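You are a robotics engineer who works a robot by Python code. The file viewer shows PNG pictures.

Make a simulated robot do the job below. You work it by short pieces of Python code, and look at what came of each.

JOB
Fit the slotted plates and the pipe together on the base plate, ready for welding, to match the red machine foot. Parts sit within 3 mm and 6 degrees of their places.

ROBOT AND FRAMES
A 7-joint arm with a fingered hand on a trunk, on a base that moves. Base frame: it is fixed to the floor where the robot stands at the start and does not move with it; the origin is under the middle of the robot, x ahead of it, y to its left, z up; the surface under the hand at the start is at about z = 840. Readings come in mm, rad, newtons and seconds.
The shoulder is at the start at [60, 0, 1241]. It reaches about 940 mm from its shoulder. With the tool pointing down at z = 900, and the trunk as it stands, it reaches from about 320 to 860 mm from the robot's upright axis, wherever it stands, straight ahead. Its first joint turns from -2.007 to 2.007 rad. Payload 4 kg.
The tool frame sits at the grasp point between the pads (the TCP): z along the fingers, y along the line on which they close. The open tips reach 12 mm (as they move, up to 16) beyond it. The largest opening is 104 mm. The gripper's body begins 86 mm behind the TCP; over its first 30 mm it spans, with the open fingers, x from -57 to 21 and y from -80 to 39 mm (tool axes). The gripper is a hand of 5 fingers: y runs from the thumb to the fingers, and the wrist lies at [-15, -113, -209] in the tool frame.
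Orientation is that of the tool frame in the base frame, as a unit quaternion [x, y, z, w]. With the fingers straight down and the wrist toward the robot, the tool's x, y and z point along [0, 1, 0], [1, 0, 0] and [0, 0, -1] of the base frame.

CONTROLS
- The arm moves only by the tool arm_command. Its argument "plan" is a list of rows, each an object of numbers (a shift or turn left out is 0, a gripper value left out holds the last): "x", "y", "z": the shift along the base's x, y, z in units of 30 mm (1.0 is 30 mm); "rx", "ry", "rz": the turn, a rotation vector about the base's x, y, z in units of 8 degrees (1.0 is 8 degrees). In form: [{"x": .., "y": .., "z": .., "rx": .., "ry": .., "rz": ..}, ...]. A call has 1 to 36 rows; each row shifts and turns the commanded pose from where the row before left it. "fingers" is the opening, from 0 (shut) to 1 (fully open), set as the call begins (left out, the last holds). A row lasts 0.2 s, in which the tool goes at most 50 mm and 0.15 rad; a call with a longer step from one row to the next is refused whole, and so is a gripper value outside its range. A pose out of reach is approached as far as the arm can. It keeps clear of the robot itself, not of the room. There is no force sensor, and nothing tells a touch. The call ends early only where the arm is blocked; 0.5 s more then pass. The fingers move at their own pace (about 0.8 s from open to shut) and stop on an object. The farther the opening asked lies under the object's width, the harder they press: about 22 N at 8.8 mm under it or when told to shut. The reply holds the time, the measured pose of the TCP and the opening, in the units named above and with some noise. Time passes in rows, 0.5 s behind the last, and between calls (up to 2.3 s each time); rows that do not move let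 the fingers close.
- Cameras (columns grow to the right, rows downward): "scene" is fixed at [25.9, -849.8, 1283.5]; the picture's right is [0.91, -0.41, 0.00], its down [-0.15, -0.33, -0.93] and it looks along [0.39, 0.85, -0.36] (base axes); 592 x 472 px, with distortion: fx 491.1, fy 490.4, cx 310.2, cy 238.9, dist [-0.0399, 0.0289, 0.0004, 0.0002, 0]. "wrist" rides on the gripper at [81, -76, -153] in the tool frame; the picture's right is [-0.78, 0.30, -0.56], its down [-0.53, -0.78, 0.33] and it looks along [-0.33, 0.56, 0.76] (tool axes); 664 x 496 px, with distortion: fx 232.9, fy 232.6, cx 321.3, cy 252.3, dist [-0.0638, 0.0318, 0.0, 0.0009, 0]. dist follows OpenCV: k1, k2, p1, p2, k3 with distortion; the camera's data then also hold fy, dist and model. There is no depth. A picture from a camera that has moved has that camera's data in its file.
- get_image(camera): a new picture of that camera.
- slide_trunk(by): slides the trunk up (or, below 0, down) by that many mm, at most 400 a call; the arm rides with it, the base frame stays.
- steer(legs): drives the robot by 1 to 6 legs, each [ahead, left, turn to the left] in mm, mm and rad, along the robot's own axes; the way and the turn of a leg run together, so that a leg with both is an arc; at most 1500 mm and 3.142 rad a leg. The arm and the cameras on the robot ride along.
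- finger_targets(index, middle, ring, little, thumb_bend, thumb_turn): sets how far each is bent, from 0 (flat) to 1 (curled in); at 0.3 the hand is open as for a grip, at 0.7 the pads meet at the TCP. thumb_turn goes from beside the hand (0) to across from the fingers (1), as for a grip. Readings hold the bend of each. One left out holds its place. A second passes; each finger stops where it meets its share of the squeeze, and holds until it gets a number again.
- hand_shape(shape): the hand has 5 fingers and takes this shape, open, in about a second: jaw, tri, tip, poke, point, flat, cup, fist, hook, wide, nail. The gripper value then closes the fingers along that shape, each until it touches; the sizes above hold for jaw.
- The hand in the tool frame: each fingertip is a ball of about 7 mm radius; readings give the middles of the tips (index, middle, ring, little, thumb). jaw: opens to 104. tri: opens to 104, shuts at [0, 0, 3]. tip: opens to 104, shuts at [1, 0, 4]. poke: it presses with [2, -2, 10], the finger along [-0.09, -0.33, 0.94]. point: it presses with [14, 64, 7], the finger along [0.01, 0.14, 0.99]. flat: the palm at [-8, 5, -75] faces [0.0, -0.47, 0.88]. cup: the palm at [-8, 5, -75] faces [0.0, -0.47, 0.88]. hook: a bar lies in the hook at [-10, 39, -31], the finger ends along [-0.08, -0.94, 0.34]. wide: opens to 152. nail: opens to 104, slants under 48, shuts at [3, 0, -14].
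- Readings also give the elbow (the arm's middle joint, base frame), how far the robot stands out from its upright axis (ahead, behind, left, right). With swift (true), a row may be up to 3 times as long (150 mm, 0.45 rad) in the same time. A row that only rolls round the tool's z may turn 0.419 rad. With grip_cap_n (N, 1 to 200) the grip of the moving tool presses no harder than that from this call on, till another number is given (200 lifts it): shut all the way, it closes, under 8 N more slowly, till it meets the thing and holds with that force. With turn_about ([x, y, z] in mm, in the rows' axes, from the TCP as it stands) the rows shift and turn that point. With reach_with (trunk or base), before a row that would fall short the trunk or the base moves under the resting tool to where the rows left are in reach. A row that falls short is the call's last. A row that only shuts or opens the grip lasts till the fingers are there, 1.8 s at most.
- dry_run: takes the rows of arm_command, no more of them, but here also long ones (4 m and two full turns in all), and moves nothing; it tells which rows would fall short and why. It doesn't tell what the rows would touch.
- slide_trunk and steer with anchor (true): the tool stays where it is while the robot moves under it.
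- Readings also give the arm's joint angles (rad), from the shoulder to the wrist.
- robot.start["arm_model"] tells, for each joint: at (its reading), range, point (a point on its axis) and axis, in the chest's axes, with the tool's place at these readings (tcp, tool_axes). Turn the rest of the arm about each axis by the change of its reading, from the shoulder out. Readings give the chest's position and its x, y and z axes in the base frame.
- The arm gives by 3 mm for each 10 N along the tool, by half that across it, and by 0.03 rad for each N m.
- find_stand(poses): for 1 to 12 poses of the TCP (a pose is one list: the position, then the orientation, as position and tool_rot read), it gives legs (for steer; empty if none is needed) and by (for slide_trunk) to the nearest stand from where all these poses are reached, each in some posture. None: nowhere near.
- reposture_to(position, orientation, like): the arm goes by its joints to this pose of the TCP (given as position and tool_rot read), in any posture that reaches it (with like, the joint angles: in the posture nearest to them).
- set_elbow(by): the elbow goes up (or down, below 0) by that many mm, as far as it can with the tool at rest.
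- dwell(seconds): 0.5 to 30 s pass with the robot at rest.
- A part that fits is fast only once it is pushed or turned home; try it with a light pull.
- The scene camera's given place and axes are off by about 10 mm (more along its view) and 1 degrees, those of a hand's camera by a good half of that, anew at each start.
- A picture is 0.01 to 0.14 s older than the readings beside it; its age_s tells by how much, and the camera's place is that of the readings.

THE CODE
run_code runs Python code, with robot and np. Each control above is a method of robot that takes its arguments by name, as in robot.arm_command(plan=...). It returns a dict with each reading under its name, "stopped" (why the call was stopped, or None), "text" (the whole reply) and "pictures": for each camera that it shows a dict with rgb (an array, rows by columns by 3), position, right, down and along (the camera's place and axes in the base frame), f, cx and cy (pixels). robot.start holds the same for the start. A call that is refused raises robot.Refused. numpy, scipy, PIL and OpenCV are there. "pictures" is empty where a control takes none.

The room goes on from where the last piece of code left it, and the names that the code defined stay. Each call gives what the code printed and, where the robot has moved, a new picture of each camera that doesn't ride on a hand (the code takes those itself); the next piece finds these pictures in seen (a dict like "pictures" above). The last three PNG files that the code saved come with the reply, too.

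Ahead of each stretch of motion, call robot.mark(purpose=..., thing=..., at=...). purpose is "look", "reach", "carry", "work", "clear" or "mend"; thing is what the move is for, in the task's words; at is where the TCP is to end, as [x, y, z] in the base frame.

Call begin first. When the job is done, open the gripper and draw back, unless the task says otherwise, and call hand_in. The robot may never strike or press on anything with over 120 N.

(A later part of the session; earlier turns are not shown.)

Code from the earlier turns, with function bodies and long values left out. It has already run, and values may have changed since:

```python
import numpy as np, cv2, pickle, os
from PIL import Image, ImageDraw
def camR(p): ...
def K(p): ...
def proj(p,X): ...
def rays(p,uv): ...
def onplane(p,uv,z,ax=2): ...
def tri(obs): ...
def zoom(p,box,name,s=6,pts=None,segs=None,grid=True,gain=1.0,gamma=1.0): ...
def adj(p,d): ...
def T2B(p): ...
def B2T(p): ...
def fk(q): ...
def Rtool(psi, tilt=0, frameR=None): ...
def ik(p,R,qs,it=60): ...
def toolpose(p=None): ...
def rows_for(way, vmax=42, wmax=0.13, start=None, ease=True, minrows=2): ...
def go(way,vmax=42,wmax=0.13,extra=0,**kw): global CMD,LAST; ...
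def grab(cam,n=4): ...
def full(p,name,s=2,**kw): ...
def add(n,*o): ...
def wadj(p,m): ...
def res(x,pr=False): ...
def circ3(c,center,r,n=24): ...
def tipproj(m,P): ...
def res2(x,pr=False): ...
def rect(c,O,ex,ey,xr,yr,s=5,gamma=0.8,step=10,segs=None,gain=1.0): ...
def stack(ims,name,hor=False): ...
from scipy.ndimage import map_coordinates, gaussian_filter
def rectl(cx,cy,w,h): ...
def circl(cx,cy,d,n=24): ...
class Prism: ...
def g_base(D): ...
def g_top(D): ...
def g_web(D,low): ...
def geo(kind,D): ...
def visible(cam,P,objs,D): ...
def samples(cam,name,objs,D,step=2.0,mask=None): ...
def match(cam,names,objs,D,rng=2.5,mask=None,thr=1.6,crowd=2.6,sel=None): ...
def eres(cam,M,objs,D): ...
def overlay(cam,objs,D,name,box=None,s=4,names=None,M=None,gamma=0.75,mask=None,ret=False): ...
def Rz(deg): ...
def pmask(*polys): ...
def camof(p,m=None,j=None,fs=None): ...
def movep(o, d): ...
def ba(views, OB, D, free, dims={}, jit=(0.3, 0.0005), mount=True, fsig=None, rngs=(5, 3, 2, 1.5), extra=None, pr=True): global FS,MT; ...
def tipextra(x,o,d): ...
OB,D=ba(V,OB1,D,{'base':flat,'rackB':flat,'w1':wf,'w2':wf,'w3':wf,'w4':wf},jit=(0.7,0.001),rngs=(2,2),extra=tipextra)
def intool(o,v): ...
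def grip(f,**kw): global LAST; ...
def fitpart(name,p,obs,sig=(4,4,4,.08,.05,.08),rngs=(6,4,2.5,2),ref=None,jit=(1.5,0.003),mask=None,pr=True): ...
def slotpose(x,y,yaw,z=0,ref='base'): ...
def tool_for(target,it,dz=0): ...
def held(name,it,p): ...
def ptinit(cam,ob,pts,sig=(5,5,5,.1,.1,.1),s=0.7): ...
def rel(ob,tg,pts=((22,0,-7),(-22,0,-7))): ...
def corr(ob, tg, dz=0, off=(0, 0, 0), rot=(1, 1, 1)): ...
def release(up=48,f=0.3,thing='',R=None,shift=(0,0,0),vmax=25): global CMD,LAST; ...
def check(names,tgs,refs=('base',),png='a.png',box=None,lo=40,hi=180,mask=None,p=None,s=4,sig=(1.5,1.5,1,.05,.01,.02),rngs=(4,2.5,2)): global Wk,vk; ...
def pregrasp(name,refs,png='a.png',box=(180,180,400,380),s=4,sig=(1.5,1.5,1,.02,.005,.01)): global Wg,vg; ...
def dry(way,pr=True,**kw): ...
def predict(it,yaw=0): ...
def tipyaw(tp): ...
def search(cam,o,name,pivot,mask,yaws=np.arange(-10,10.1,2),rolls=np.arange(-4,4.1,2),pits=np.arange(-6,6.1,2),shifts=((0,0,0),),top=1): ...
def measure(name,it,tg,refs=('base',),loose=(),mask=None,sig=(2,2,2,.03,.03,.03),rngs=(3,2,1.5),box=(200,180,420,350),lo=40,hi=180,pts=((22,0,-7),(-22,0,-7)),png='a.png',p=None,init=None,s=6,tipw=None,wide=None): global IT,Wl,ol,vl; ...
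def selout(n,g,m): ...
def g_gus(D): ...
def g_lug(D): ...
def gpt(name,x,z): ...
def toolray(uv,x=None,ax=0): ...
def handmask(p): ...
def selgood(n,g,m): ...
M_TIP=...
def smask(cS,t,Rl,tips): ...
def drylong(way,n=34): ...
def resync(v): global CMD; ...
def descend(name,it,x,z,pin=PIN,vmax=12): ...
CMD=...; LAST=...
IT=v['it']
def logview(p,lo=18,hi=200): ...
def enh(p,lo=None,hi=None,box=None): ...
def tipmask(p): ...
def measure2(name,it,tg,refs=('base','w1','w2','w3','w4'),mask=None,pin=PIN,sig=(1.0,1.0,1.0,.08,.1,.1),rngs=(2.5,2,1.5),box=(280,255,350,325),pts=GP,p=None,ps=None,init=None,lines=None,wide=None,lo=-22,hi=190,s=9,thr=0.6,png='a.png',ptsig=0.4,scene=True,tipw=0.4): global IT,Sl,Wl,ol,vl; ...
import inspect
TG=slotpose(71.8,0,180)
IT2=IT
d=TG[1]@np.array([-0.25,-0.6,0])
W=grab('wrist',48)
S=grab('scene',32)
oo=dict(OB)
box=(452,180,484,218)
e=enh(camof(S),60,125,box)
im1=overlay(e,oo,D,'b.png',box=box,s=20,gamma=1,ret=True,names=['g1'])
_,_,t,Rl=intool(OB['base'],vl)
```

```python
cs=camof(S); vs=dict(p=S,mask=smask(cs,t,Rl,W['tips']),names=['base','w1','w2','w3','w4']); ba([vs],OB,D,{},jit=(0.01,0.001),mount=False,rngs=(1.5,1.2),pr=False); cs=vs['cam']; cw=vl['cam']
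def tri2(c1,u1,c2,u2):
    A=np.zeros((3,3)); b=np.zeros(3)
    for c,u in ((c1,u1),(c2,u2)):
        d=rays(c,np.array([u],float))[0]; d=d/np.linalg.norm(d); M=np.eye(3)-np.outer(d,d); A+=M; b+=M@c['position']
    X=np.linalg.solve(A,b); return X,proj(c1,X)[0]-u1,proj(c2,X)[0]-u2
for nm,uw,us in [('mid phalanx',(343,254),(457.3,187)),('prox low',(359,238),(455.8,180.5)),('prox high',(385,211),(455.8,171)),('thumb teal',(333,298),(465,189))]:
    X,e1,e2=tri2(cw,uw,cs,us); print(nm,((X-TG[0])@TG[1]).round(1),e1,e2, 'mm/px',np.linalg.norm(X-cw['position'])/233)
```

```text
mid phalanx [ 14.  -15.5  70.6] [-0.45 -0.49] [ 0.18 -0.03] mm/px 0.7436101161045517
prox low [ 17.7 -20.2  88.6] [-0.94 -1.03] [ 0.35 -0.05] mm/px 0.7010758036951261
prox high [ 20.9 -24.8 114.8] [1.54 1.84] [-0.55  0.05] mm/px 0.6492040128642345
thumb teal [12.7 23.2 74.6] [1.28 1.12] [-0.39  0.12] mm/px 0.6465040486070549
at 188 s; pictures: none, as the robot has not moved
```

```python
W=grab('wrist',96)
box=(302,298,334,322)
im=W['rgb'][box[1]:box[3],box[0]:box[2]]
print(im[::2,::2].mean(2).round().astype(int))
e=enh(W,-10,85,box)
im1=overlay(dict(vl['cam'],rgb=e['rgb']),oo,D,'a.png',box=box,s=22,gamma=1,ret=True); zoom(e,box,'a.png',s=22,gamma=1); stack([Image.open('a.png').copy(),im1],'a.png',True)
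rgb=W['rgb']; ch=(rgb[...,2]-rgb[...,1])/(rgb.mean(2)+5)
c=np.clip((gaussian_filter(ch,0.5)+0.12)/0.2,0,1)*255
e2=dict(vl['cam'],rgb=np.repeat(c[...,None],3,2))
im1=overlay(e2,oo,D,'b.png',box=box,s=22,gamma=1,ret=True); zoom(e2,box,'b.png',s=22,gamma=1); stack([Image.open('b.png').copy(),im1],'b.png',True)
```

```text
[[106  98  97  96  82  50  29  21  21  26  37  47  52  49  56  60]
 [105  98  97  96  62  29  26  22  25  27  36  44  49  46  55  55]
 [101  98  97  90  47  28  23  25  27  28  35  43  47  44  52  52]
 [ 98  99  98  79  39  35  28  26  27  26  32  41  45  42  50  51]
 [ 80  92  96  62  35  37  37  33  29  26  27  37  42  40  49  49]
 [ 71  73  75  46  36  38  40  43  44  39  34  36  39  39  46  47]
 [ 90  72  44  30  32  38  40  43  45  46  47  48  45  40  43  45]
 [100  95  72  45  33  35  39  43  45  49  52  54  59  58  44  41]
 [100  99  98  89  64  43  40  40  43  46  52  58  61  58  47  45]
 [ 99  99  99  99  96  81  58  44  44  48  52  57  61  54  47  48]
 [ 99  99  98  98  98  96  90  72  53  50  54  58  60  50  46  48]
 [ 87  97  99  98  97  96  95  92  80  63  56  59  58  47  47  48]]
at 188 s; pictures: a.png, b.png
```

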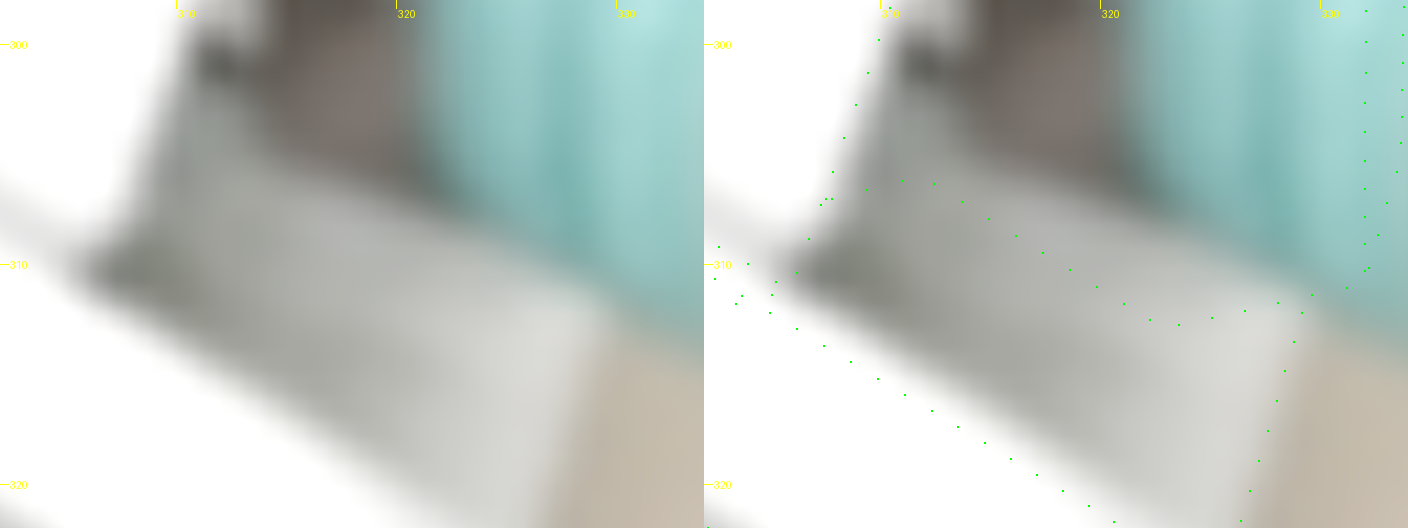

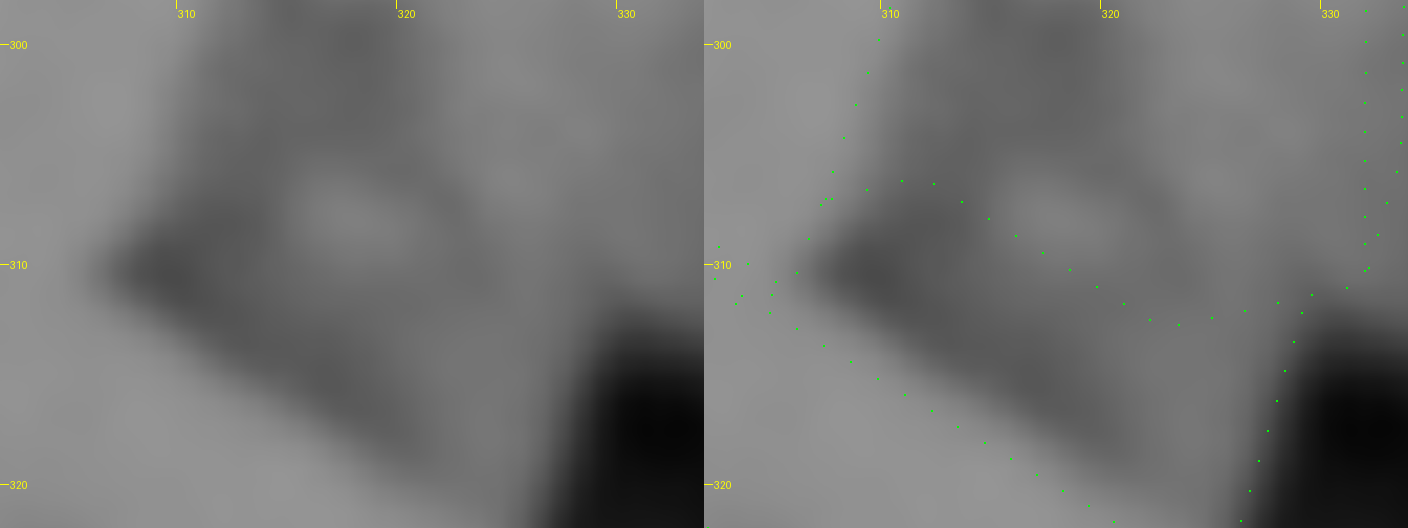

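```python
Wst=W; tst,Rst=t.copy(),Rl.copy()
e=CMD[0]+TG[1]@np.array([-5,0,84.])
robot.mark(purpose='mend',thing='gusset plate',at=e.round().tolist())
go([(CMD[0]+TG[1]@np.array([-1.5,0,12.]),CMD[1]),(e,CMD[1])],vmax=16,extra=1)
W=grab('wrist',32); S=grab('scene',48); Wh,Sh=W,S
ob=measure2('g1',IT2,TG,p=W,ps=S,wide=dict(yaws=np.arange(-4,4.1,2),shifts=((0,0,0),(0,0,1.5),(0,0,3))),sig=(2,2,2,.08,.1,.1),box=(275,245,355,325),s=9,tipw=1.0)
```

```text
rows 8 stopped None | err [-2.91 -0.05 -1.43] [0.1  0.34 0.32] | at [843.41 498.11 974.75] grip 3.7 q [0.086, 1.274, -0.017, 0.777, -2.34, -1.093, 1.293]
search [(np.float64(0.0405), 4.0, 0.0, 0.0, (0, 0, 0)), (np.float64(0.0405), 2.0, 0.0, 0.0, (0, 0, 0)), (np.float64(0.0404), 4.0, 2.0, 0.0, (0, 0, 0))]
n 55 6 x [-1.31 -0.17  0.75  2.2   0.74  1.61] sd [0.38 0.43 0.7  0.23 0.27 0.48] sd at tab [0.4  0.35 0.71] jit [-0.26 -1.04 -0.86]
part vs place: shift [-6.09  0.24 88.21] turn [1.86 0.14 2.41] | points [[-6.12, 1.0, 88.19], [-6.1, -0.01, 88.24], [-5.93, -0.48, 88.13]]
tips in part [[9.4, -5.4, 36.0], [9.8, 9.7, 36.5]]
at 190 s; pictures: scene, a.png, b.png
```

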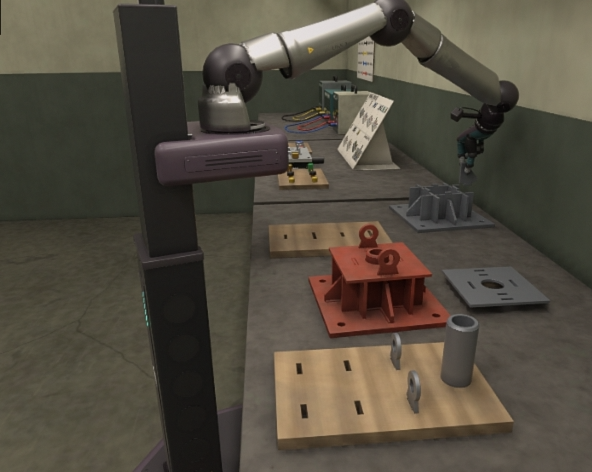

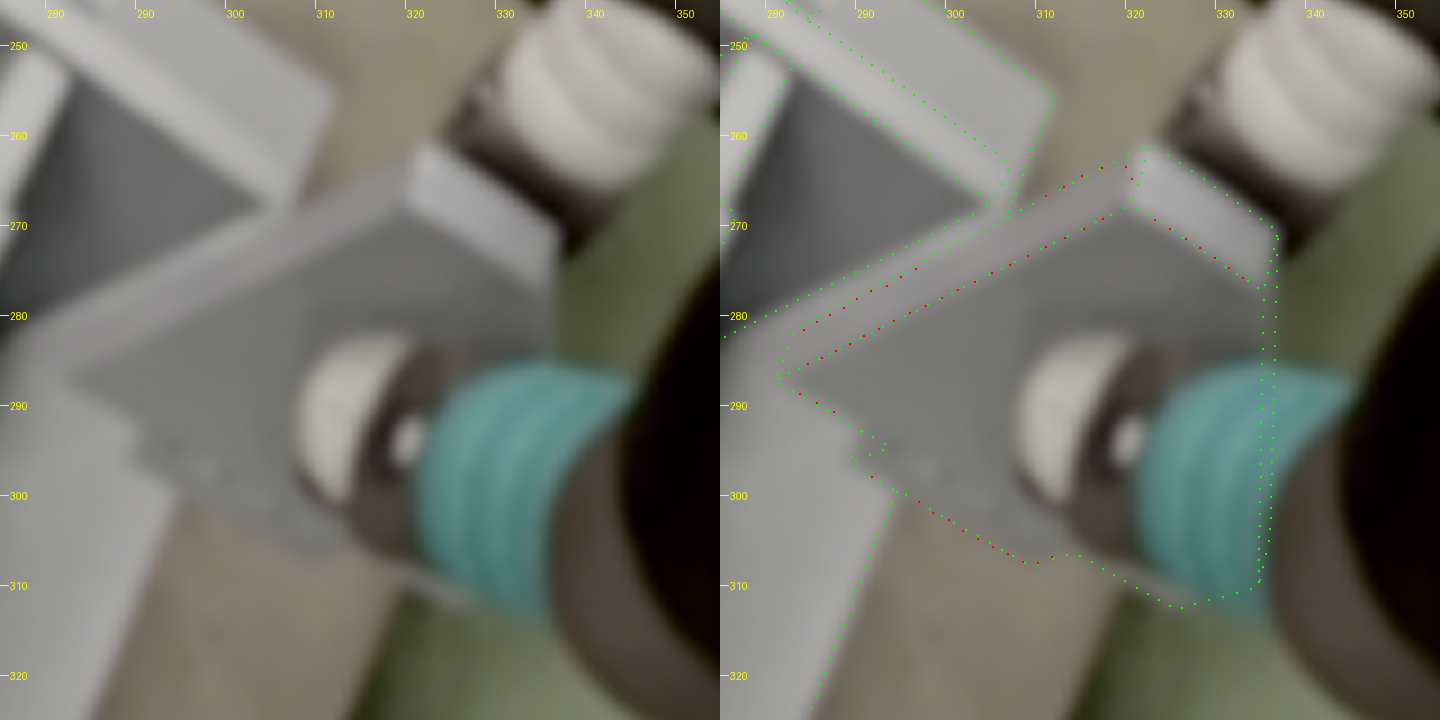

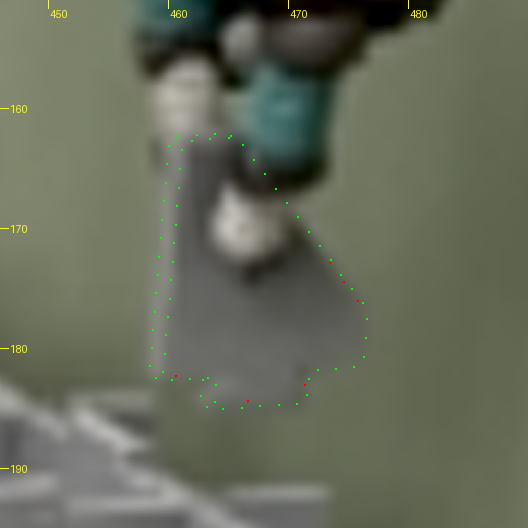

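```python
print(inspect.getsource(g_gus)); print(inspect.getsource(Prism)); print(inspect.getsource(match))
rgb=Sh['rgb']; ch=(rgb[...,1]-(rgb[...,2]+rgb[...,0])/2)/(rgb.mean(2)+5)
print(ch[175,452:482].round(2))
cs=camof(Sh); _,_,t,Rl=intool(OB['base'],vl)
vs=dict(p=Sh,mask=smask(cs,t,Rl,Wh['tips']),names=['base','w1','w2','w3','w4']); ba([vs],OB,D,{},jit=(0.01,0.001),mount=False,rngs=(1.5,1.2)); cs=vs['cam']
c=np.clip(ch/0.18,0,1)*255; e2=dict(cs,rgb=np.repeat(c[...,None],3,2)); box=(452,156,482,192)
im1=overlay(e2,ol,D,'b.png',box=box,s=22,gamma=1,ret=True,names=['g1']); im2=overlay(enh(cs,25,120,box),ol,D,'b.png',box=box,s=22,gamma=1,ret=True,names=['g1']); stack([im1,im2],'b.png',True)
box=(276,278,332,318); e=enh(vl['cam'],45,125,box)
overlay(e,ol,D,'a.png',box=box,s=22,gamma=1,names=['g1'])
```

```text
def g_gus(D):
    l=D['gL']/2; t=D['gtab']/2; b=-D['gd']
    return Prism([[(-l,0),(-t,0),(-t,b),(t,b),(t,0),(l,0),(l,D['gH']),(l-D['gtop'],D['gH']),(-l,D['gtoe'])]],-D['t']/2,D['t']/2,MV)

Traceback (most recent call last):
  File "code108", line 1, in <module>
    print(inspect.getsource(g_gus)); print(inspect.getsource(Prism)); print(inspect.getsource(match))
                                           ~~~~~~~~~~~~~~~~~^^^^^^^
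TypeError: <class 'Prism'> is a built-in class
at 190 s; pictures: none, as the robot has not moved
```

```python
rgb=Sh['rgb']; ch=(rgb[...,1]-(rgb[...,2]+rgb[...,0])/2)/(rgb.mean(2)+5)
print(ch[175,452:482].round(2))
cs=camof(Sh); _,_,t,Rl=intool(OB['base'],vl)
vs=dict(p=Sh,mask=smask(cs,t,Rl,Wh['tips']),names=['base','w1','w2','w3','w4']); ba([vs],OB,D,{},jit=(0.01,0.001),mount=False,rngs=(1.5,1.2)); cs=vs['cam']
c=np.clip(ch/0.18,0,1)*255; e2=dict(cs,rgb=np.repeat(c[...,None],3,2)); box=(452,156,482,192)
im1=overlay(e2,ol,D,'b.png',box=box,s=22,gamma=1,ret=True,names=['g1']); im2=overlay(enh(cs,25,120,box),ol,D,'b.png',box=box,s=22,gamma=1,ret=True,names=['g1']); stack([im1,im2],'b.png',True)
box=(276,278,332,318); e=enh(vl['cam'],45,125,box)
overlay(e,ol,D,'a.png',box=box,s=22,gamma=1,names=['g1'])
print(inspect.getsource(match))
```

```text
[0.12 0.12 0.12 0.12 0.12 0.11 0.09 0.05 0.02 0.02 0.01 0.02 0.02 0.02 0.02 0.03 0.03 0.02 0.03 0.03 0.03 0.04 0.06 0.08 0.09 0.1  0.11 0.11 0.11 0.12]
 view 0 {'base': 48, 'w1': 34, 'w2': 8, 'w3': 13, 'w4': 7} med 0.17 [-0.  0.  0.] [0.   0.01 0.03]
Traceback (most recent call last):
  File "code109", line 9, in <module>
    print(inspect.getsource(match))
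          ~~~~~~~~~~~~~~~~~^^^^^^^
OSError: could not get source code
at 190 s; pictures: b.png, a.png
```

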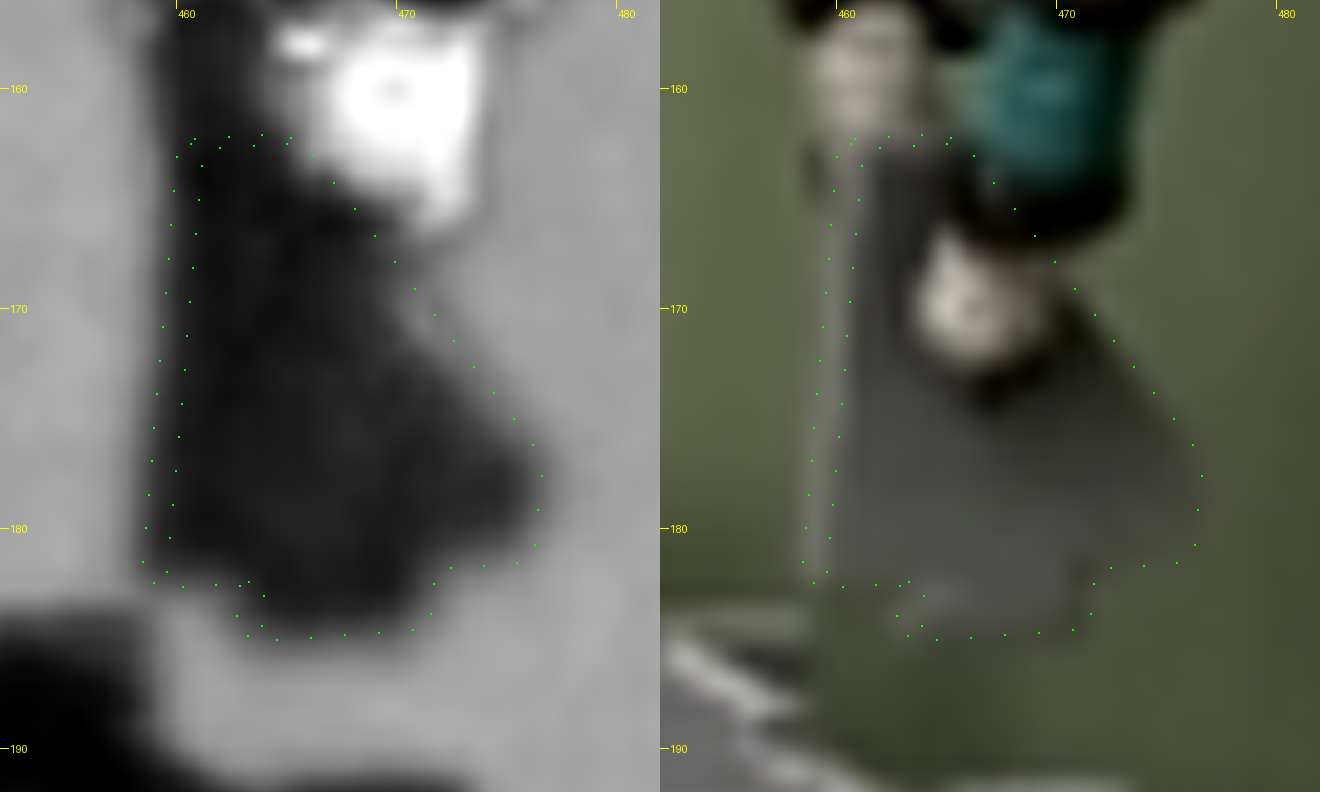

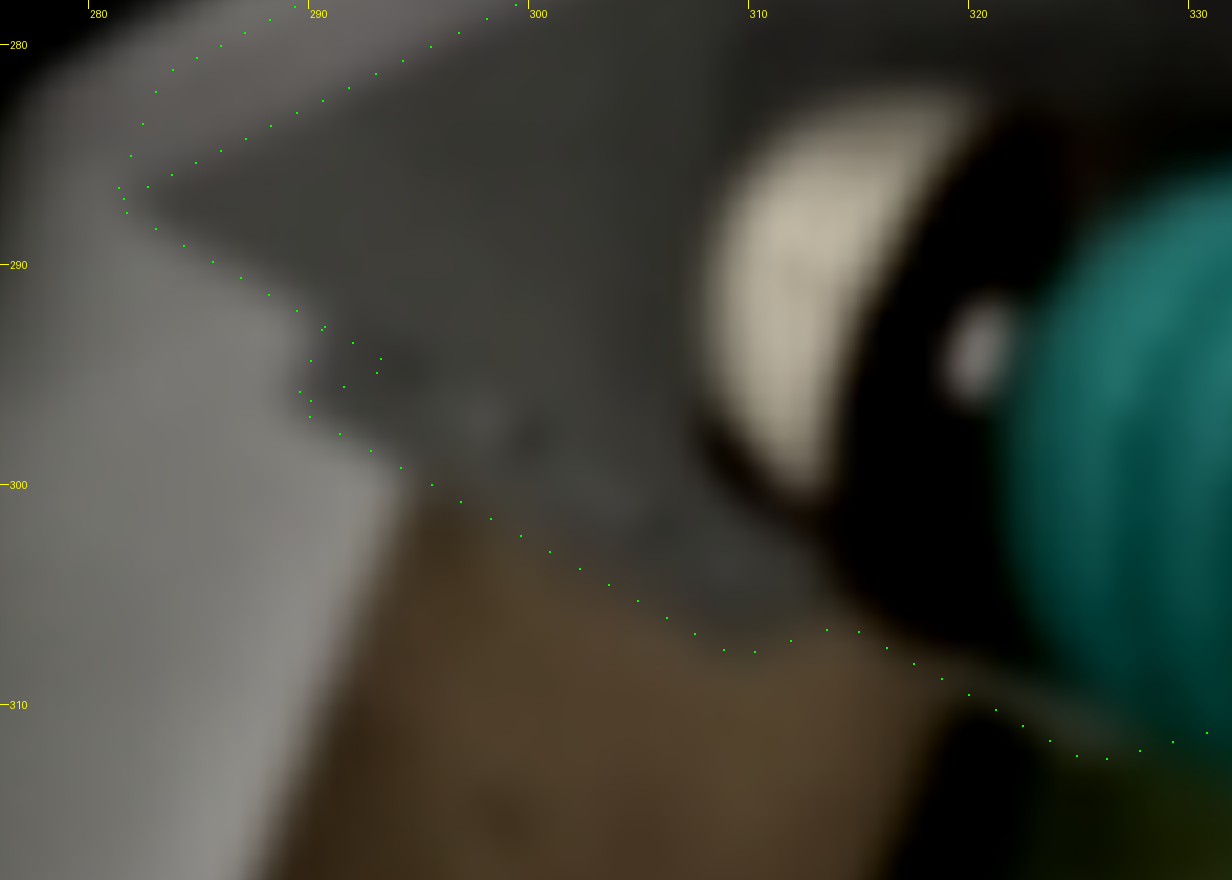

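```python
IT3=IT
w=corr(ob,TG,dz=76,off=(-6,0,0))
go([w],vmax=5,wmax=0.02,extra=1)
W=grab('wrist',32); S=grab('scene',48); Wh2,Sh2=W,S
ob=measure2('g1',IT3,TG,p=W,ps=S,sig=(1,1,1,.03,.03,.03),box=(275,245,355,325),s=9,tipw=1.0,rngs=(2,1.5,1.2))
```

```text
rows 6 stopped None | err [-1.89 -2.36 -0.58] [-0.2   0.02 -0.11] | at [844.52 494.96 963.39] grip 3.7 q [0.115, 1.281, 0.033, 0.806, -2.342, -1.035, 1.288]
n 62 9 x [ 0.13  0.14  0.25 -0.1   0.14  0.13] sd [0.28 0.35 0.53 0.21 0.25 0.52] sd at tab [0.3  0.31 0.55] jit [ 0.63 -0.16 -0.37]
part vs place: shift [-7.57  2.13 77.48] turn [ 0.29  0.36 -0.18] | points [[-7.62, 2.13, 77.4], [-7.62, 2.21, 77.55], [-7.22, 1.76, 77.31]]
tips in part [[9.3, -5.6, 35.7], [9.7, 9.6, 36.2]]
at 191 s; pictures: scene, a.png, b.png
```

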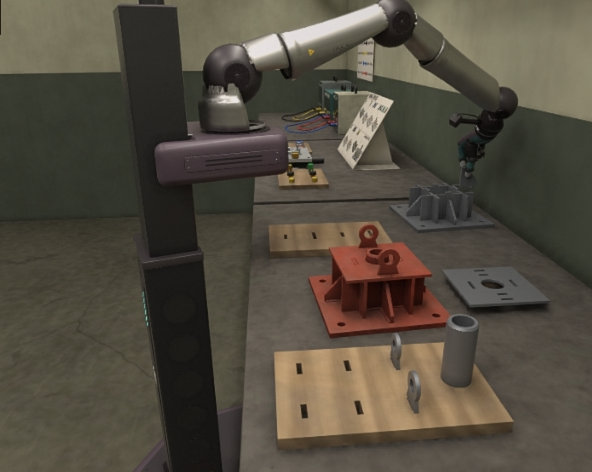

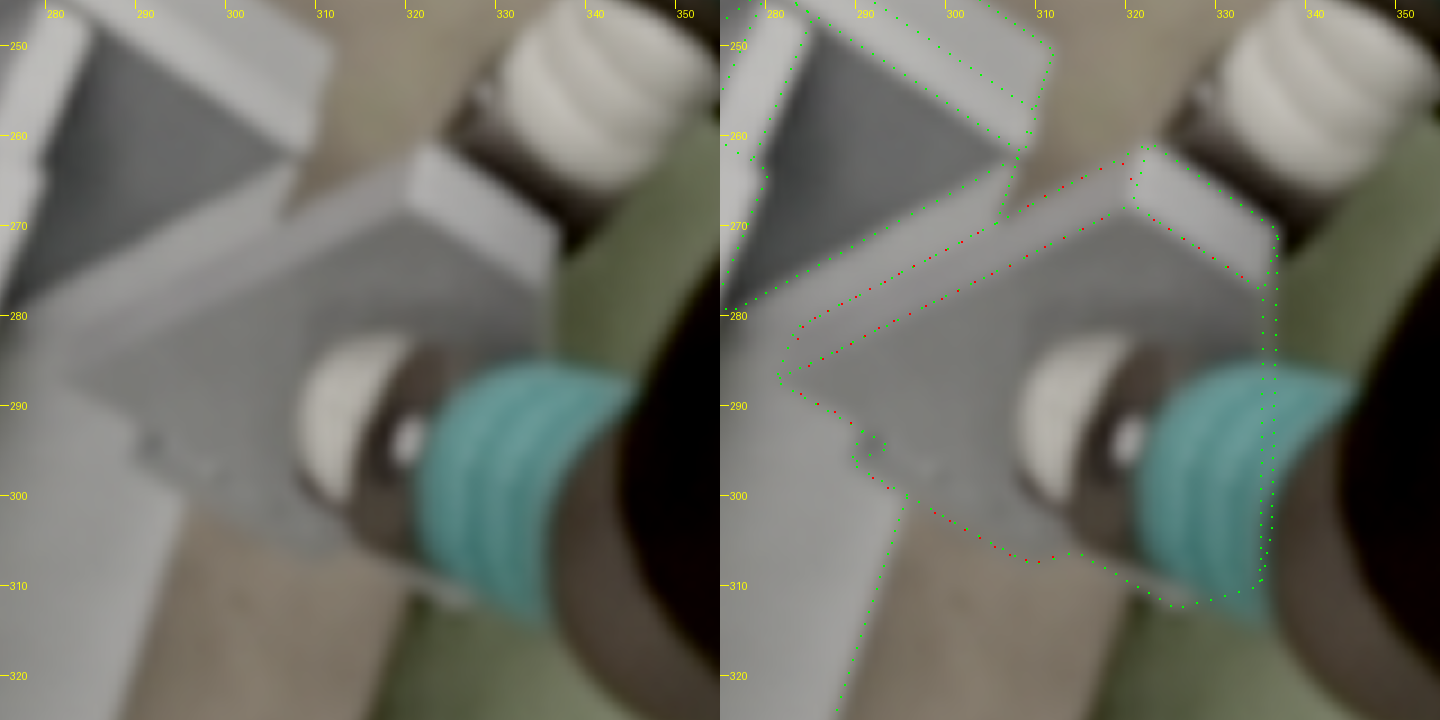

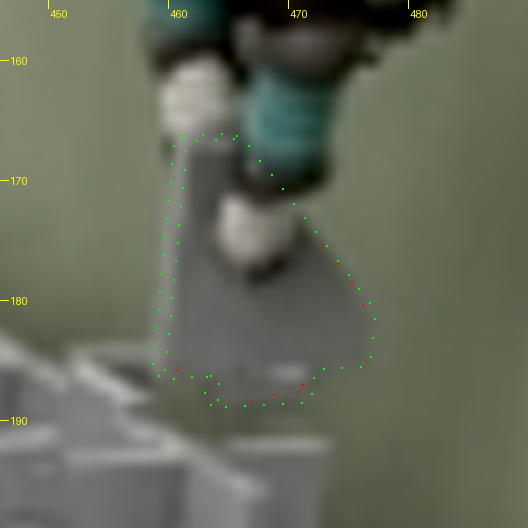

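```python
IT4=(0.5*(IT[0]+IT3[0]),IT[1])
w1=corr(ob,TG,dz=45,off=(-4,0.3,0),rot=(0,0,0)); w2=corr(ob,TG,dz=11.5,off=(-1.0,0.3,0),rot=(0,0,0))
robot.mark(purpose='carry',thing='gusset plate',at=(w2[0]-[0,0,10]).round().tolist())
go([w1,w2],vmax=13,extra=2)
def look1(name,it,box=(280,250,350,320),**kw):
    global W
    W=grab('wrist',24)
    return measure2(name,it,TG,p=W,sig=(.4,.4,.4,.004,.004,.004),rngs=(1.5,1.2),box=box,s=10,scene=False,tipw=5,**kw)
ob=look1('g1',IT4)
```

```text
rows 9 stopped None | err [-3.18 -0.23 -0.69] [-0.22  0.04  0.02] | at [836.5  498.24 897.31] grip 2.1 q [0.112, 1.4, 0.031, 0.777, -2.3, -0.976, 1.211]
n 7 0 x [-0.    0.61 -0.43 -0.08  0.02  0.03] sd [0.4  0.26 0.33 0.23 0.23 0.23] sd at tab [0.43 0.32 0.33] jit [0.78 0.05 0.23]
part vs place: shift [-0.41 -0.78 11.16] turn [0.54 0.47 0.02] | points [[-0.48, -0.7, 11.07], [-0.48, -0.71, 11.26], [0.04, -1.29, 10.95]]
tips in part [[8.2, -6.0, 35.9], [9.7, 7.5, 36.0]]
at 193 s; pictures: scene, a.png
```

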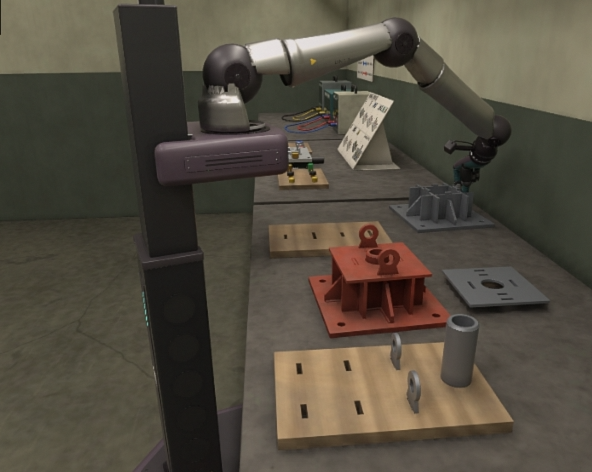

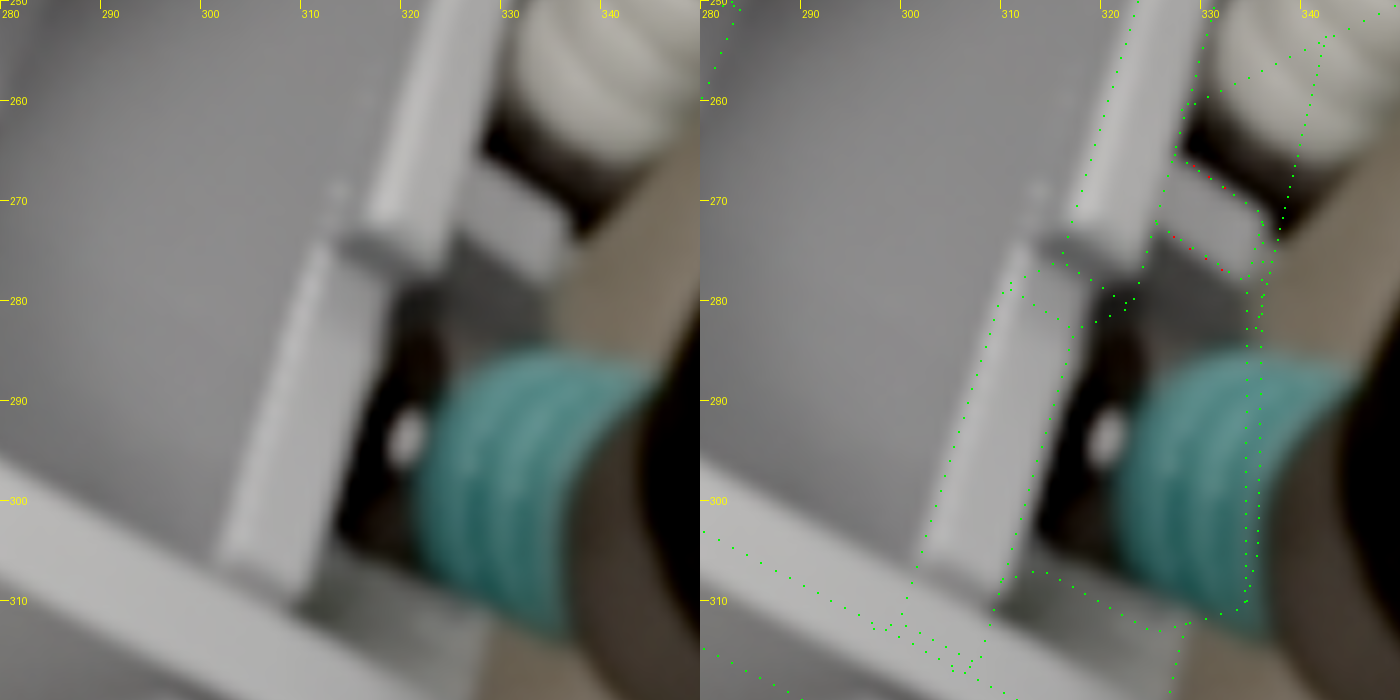

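```python
W=grab('wrist',24); S=grab('scene',24)
ps=np.array([B2T(robot.get_image(camera='wrist')['pictures']['wrist']['position']) for _ in range(12)]); print(ps.mean(0),ps.std(0),B2T(W['position']))
v=dict(p=W,mask=M_TIP|tipmask(W),names=['base','w1','w2','w3','w4']); ba([v],OB,D,{},jit=(3,0.004),mount=False,rngs=(8,5,3,1.5))
overlay(v['cam'],OB,D,'a.png',box=(0,100,400,490),s=3,names=['base','w1','w2','w3','w4','g2','g3','g4'])
overlay(enh(camof(S),20,150),OB,D,'b.png',box=(385,175,500,235),s=10,names=['base','w1','w2','w3','w4','g2','g3','g4'])
```

```text
[ 753.33  406.22 1040.  ] [0. 0. 0.] [ 753.33  406.22 1040.  ]
 view 0 {'base': 662, 'w1': 341, 'w2': 262, 'w3': 227, 'w4': 165} med 0.26 [ 1.26 -3.27 -0.42] [ 0.11 -0.16 -0.05]
at 193 s; pictures: a.png, b.png
```

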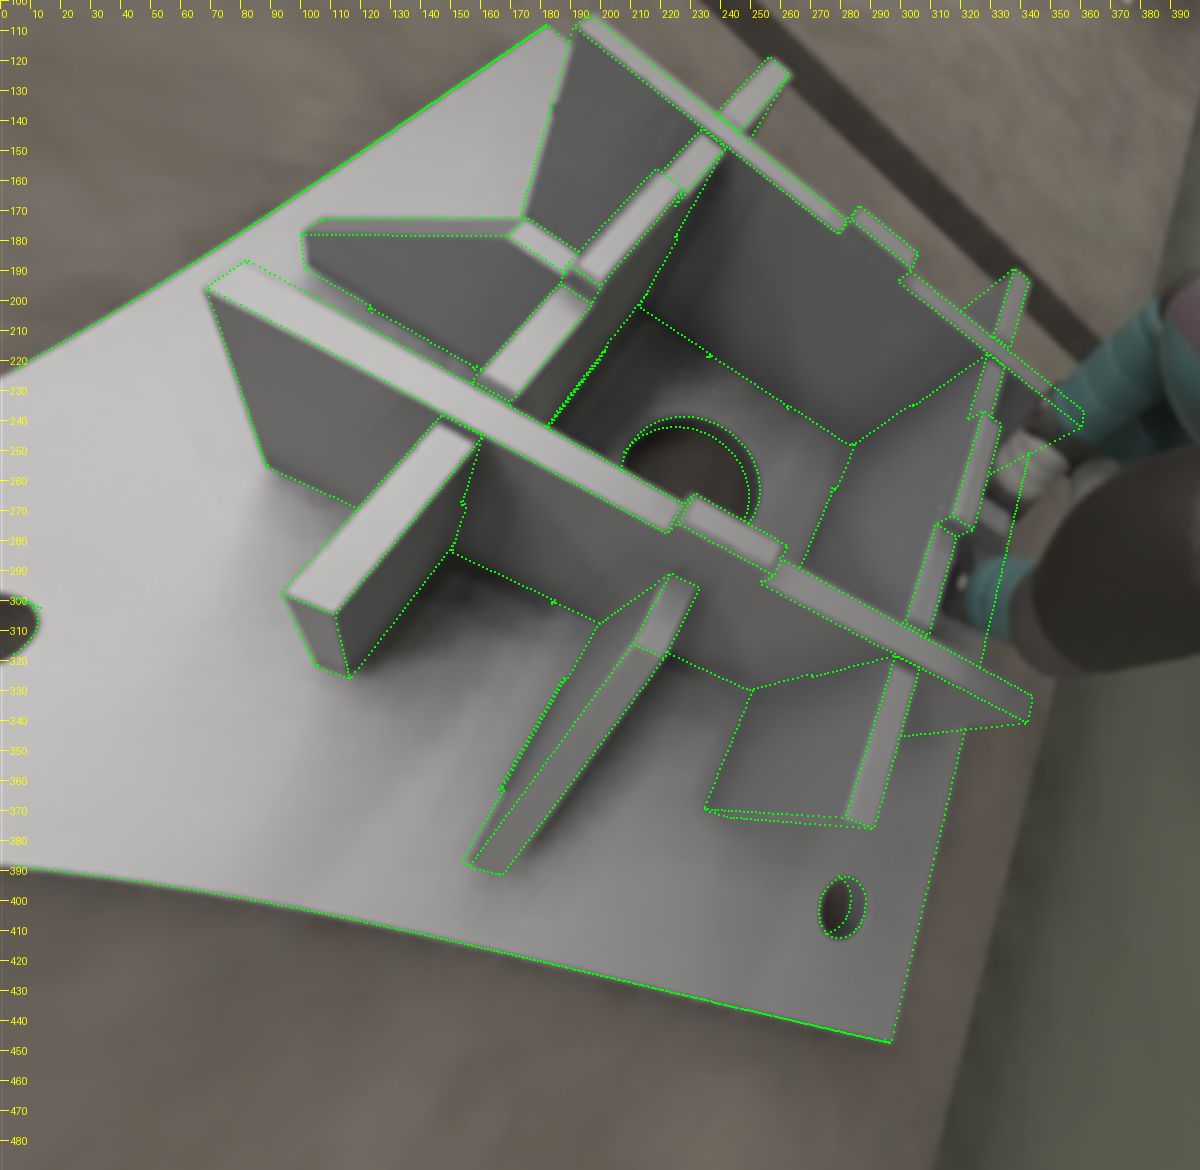

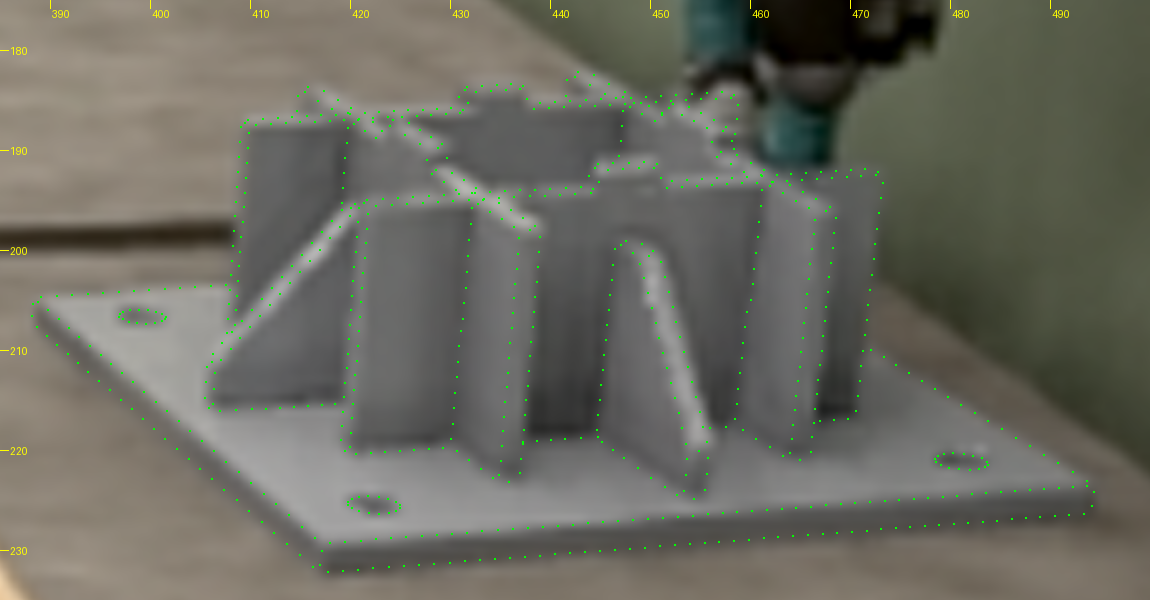

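```python
srcm=inspect.getsource(measure2).replace("jit=(2,0.004),mount=False,rngs=(4,2.5,1.5),pr=False)","jit=(3,0.004),mount=False,rngs=(8,5,3,1.5),pr=False)",1)
exec(srcm); SRC_M2=srcm
srcc=inspect.getsource(check).replace("rngs=(4,2.5),pr=False","rngs=(8,5,2.5),pr=False",1); exec(srcc)
srcp=inspect.getsource(pregrasp).replace("rngs=(5,3),pr=False","rngs=(8,5,3),pr=False",1); exec(srcp)
ob=look1('g1',IT4)
a=Wh2['rgb']; b=W['rgb']
def shift(a,b,box,r=3):
    A=cv2.resize(np.log(a.mean(2)+10).astype(np.float32),None,fx=8,fy=8,interpolation=cv2.INTER_CUBIC); B=cv2.resize(np.log(b.mean(2)+10).astype(np.float32),None,fx=8,fy=8,interpolation=cv2.INTER_CUBIC)
    x0,y0,x1,y1=[8*v for v in box]; m=cv2.matchTemplate(B[y0-8*r:y1+8*r,x0-8*r:x1+8*r],A[y0:y1,x0:x1],cv2.TM_CCOEFF_NORMED); j,i=np.unravel_index(m.argmax(),m.shape); return (i/8-r,j/8-r,round(float(m.max()),3))
print('thumb',shift(a,b,(316,287,328,302)),'index',shift(a,b,(333,250,350,266)),'top',shift(a,b,(328,266,337,279)))
```

```text
n 6 0 x [-0.    0.63 -0.45 -0.08  0.02  0.03] sd [0.4  0.26 0.33 0.23 0.23 0.23] sd at tab [0.43 0.32 0.33] jit [ 1.26 -3.26 -0.41]
part vs place: shift [-0.42  1.96 10.75] turn [ 0.27  0.36 -0.09] | points [[-0.47, 1.97, 10.67], [-0.47, 2.01, 10.83], [-0.06, 1.66, 10.58]]
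tips in part [[8.2, -6.0, 35.9], [9.7, 7.5, 36.0]]
thumb (np.float64(0.125), np.float64(-0.25), 0.979) index (np.float64(0.625), np.float64(0.75), 0.983) top (np.float64(0.625), np.float64(1.75), 0.963)
at 193 s; pictures: a.png
```

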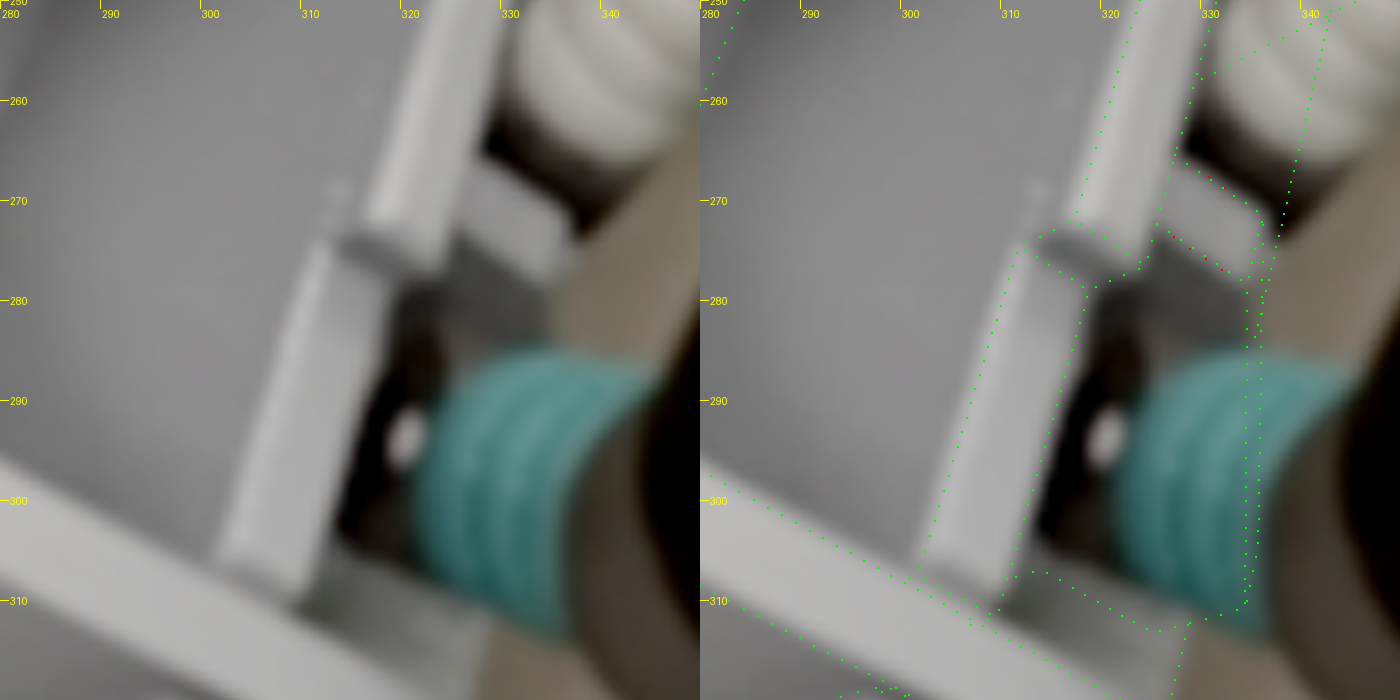

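```python
W=grab('wrist',96)
box=(304,298,334,322)
e=enh(W,55,125,box)
im1=overlay(dict(vl['cam'],rgb=e['rgb']),ol,D,'a.png',box=box,s=22,gamma=1,ret=True); zoom(e,box,'a.png',s=22,gamma=1); stack([Image.open('a.png').copy(),im1],'a.png',True)
print(W['rgb'][304:318,310:331].mean(2).round().astype(int))
zoom(W,(300,215,380,295),'b.png',s=12,gamma=0.7)
print(W['tips'][[0,4]],Wh2['tips'][[0,4]],LAST['bend'])
```

```text
[[95 86 64 43 32 26 24 25 26 27 27 28 31 37 41 45 46 44 43 47 50]
 [93 81 60 45 39 32 28 27 27 26 26 26 29 35 40 43 45 45 43 46 49]
 [91 75 56 47 44 40 36 33 32 29 27 26 28 33 37 41 45 45 43 44 47]
 [87 68 51 46 45 44 43 42 41 37 33 30 29 31 34 39 43 44 41 42 45]
 [78 60 46 43 44 44 45 47 47 45 41 38 35 33 34 37 40 41 40 40 43]
 [64 50 42 41 42 43 45 47 49 49 48 46 44 42 40 40 40 40 39 39 41]
 [51 42 40 40 41 43 45 47 49 50 51 51 51 50 48 46 44 43 42 40 40]
 [45 39 39 40 41 44 46 48 49 50 52 53 55 55 54 51 50 50 49 45 41]
 [57 47 42 40 42 45 46 48 49 51 52 54 57 59 58 57 56 57 57 51 46]
 [78 67 56 49 46 46 47 48 50 51 52 55 58 60 61 61 62 62 59 54 49]
 [93 86 77 67 58 51 50 50 52 52 53 54 56 59 61 63 64 63 59 53 49]
 [97 95 91 85 76 66 58 55 54 55 54 55 56 58 60 63 64 63 58 52 49]
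 [97 96 96 94 89 83 74 65 60 58 57 57 58 59 61 63 63 62 57 51 49]
 [97 96 96 95 94 92 86 79 71 65 62 61 61 62 63 64 63 60 55 50 49]]
[[ 0.3  6.3  4.4]
 [ 1.3 -7.2  3.2]] [[ 1.4  6.5  4. ]
 [ 1.2 -8.6  2.3]] [0.69, 1.0, 1.0, 1.0, 0.69, 1.0]
at 193 s; pictures: a.png, b.png
```

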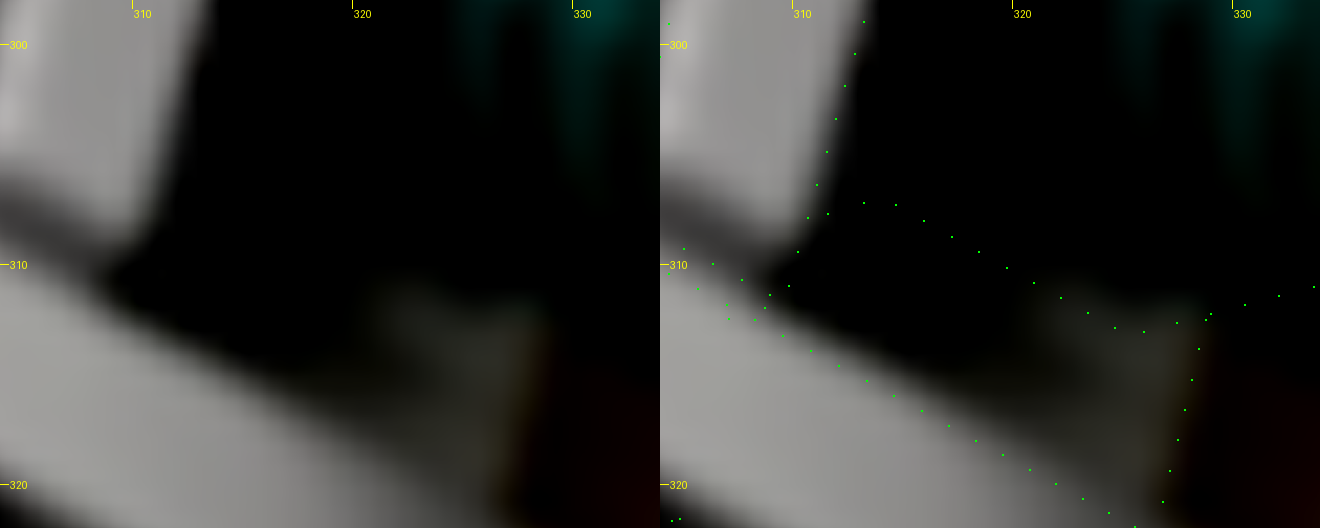

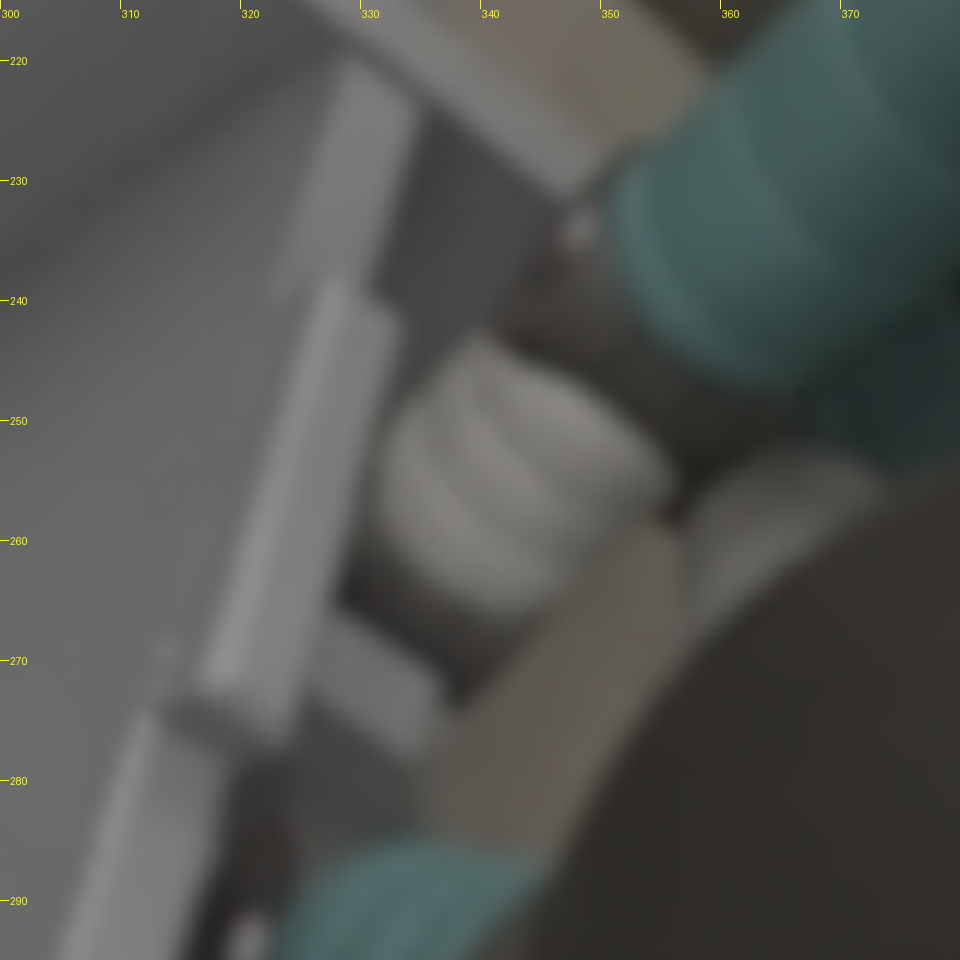

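```python
Wbay=W
w=(CMD[0]+TG[1]@np.array([-16,-1.2,0.3]),CMD[1])
robot.mark(purpose='look',thing='gusset plate',at=w[0].round().tolist())
go([w],vmax=6,extra=2)
W=grab('wrist',96); S=grab('scene',48); Wo,So=W,S
print('thumb',shift(Wbay['rgb'],W['rgb'],(317,287,328,302)),'index',shift(Wbay['rgb'],W['rgb'],(333,250,350,266)),'top',shift(Wbay['rgb'],W['rgb'],(329,266,337,279)))
ob=measure2('g1',IT4,TG,p=W,ps=S,sig=(.7,.7,.7,.04,.03,.05),box=(275,250,350,325),s=9,tipw=2.0,rngs=(2,1.5,1.2),lo=-15,hi=150)
```

```text
rows 7 stopped None | err [-2.19 -1.28 -0.26] [-0.26 -0.08 -0.06] | at [853.28 500.03 898.03] grip 2.1 q [0.103, 1.459, 0.009, 0.646, -2.311, -1.03, 1.267]
thumb (np.float64(0.125), np.float64(0.0), 0.973) index (np.float64(-0.5), np.float64(-0.375), 0.99) top (np.float64(-0.5), np.float64(-0.375), 0.988)
n 40 7 x [-0.12  0.52 -0.13 -1.61 -0.12 -0.29] sd [0.27 0.3  0.44 0.35 0.38 0.79] sd at tab [0.4  0.26 0.44] jit [ 1.3  -2.07 -1.01]
part vs place: shift [-16.92  -0.59  11.05] turn [-1.27  0.18 -0.4 ] | points [[-16.95, -0.84, 11.02], [-16.95, -0.67, 11.09], [-16.75, 0.47, 10.96]]
tips in part [[8.4, -5.8, 35.4], [9.8, 7.7, 35.9]]
at 194 s; pictures: scene, a.png, b.png
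```

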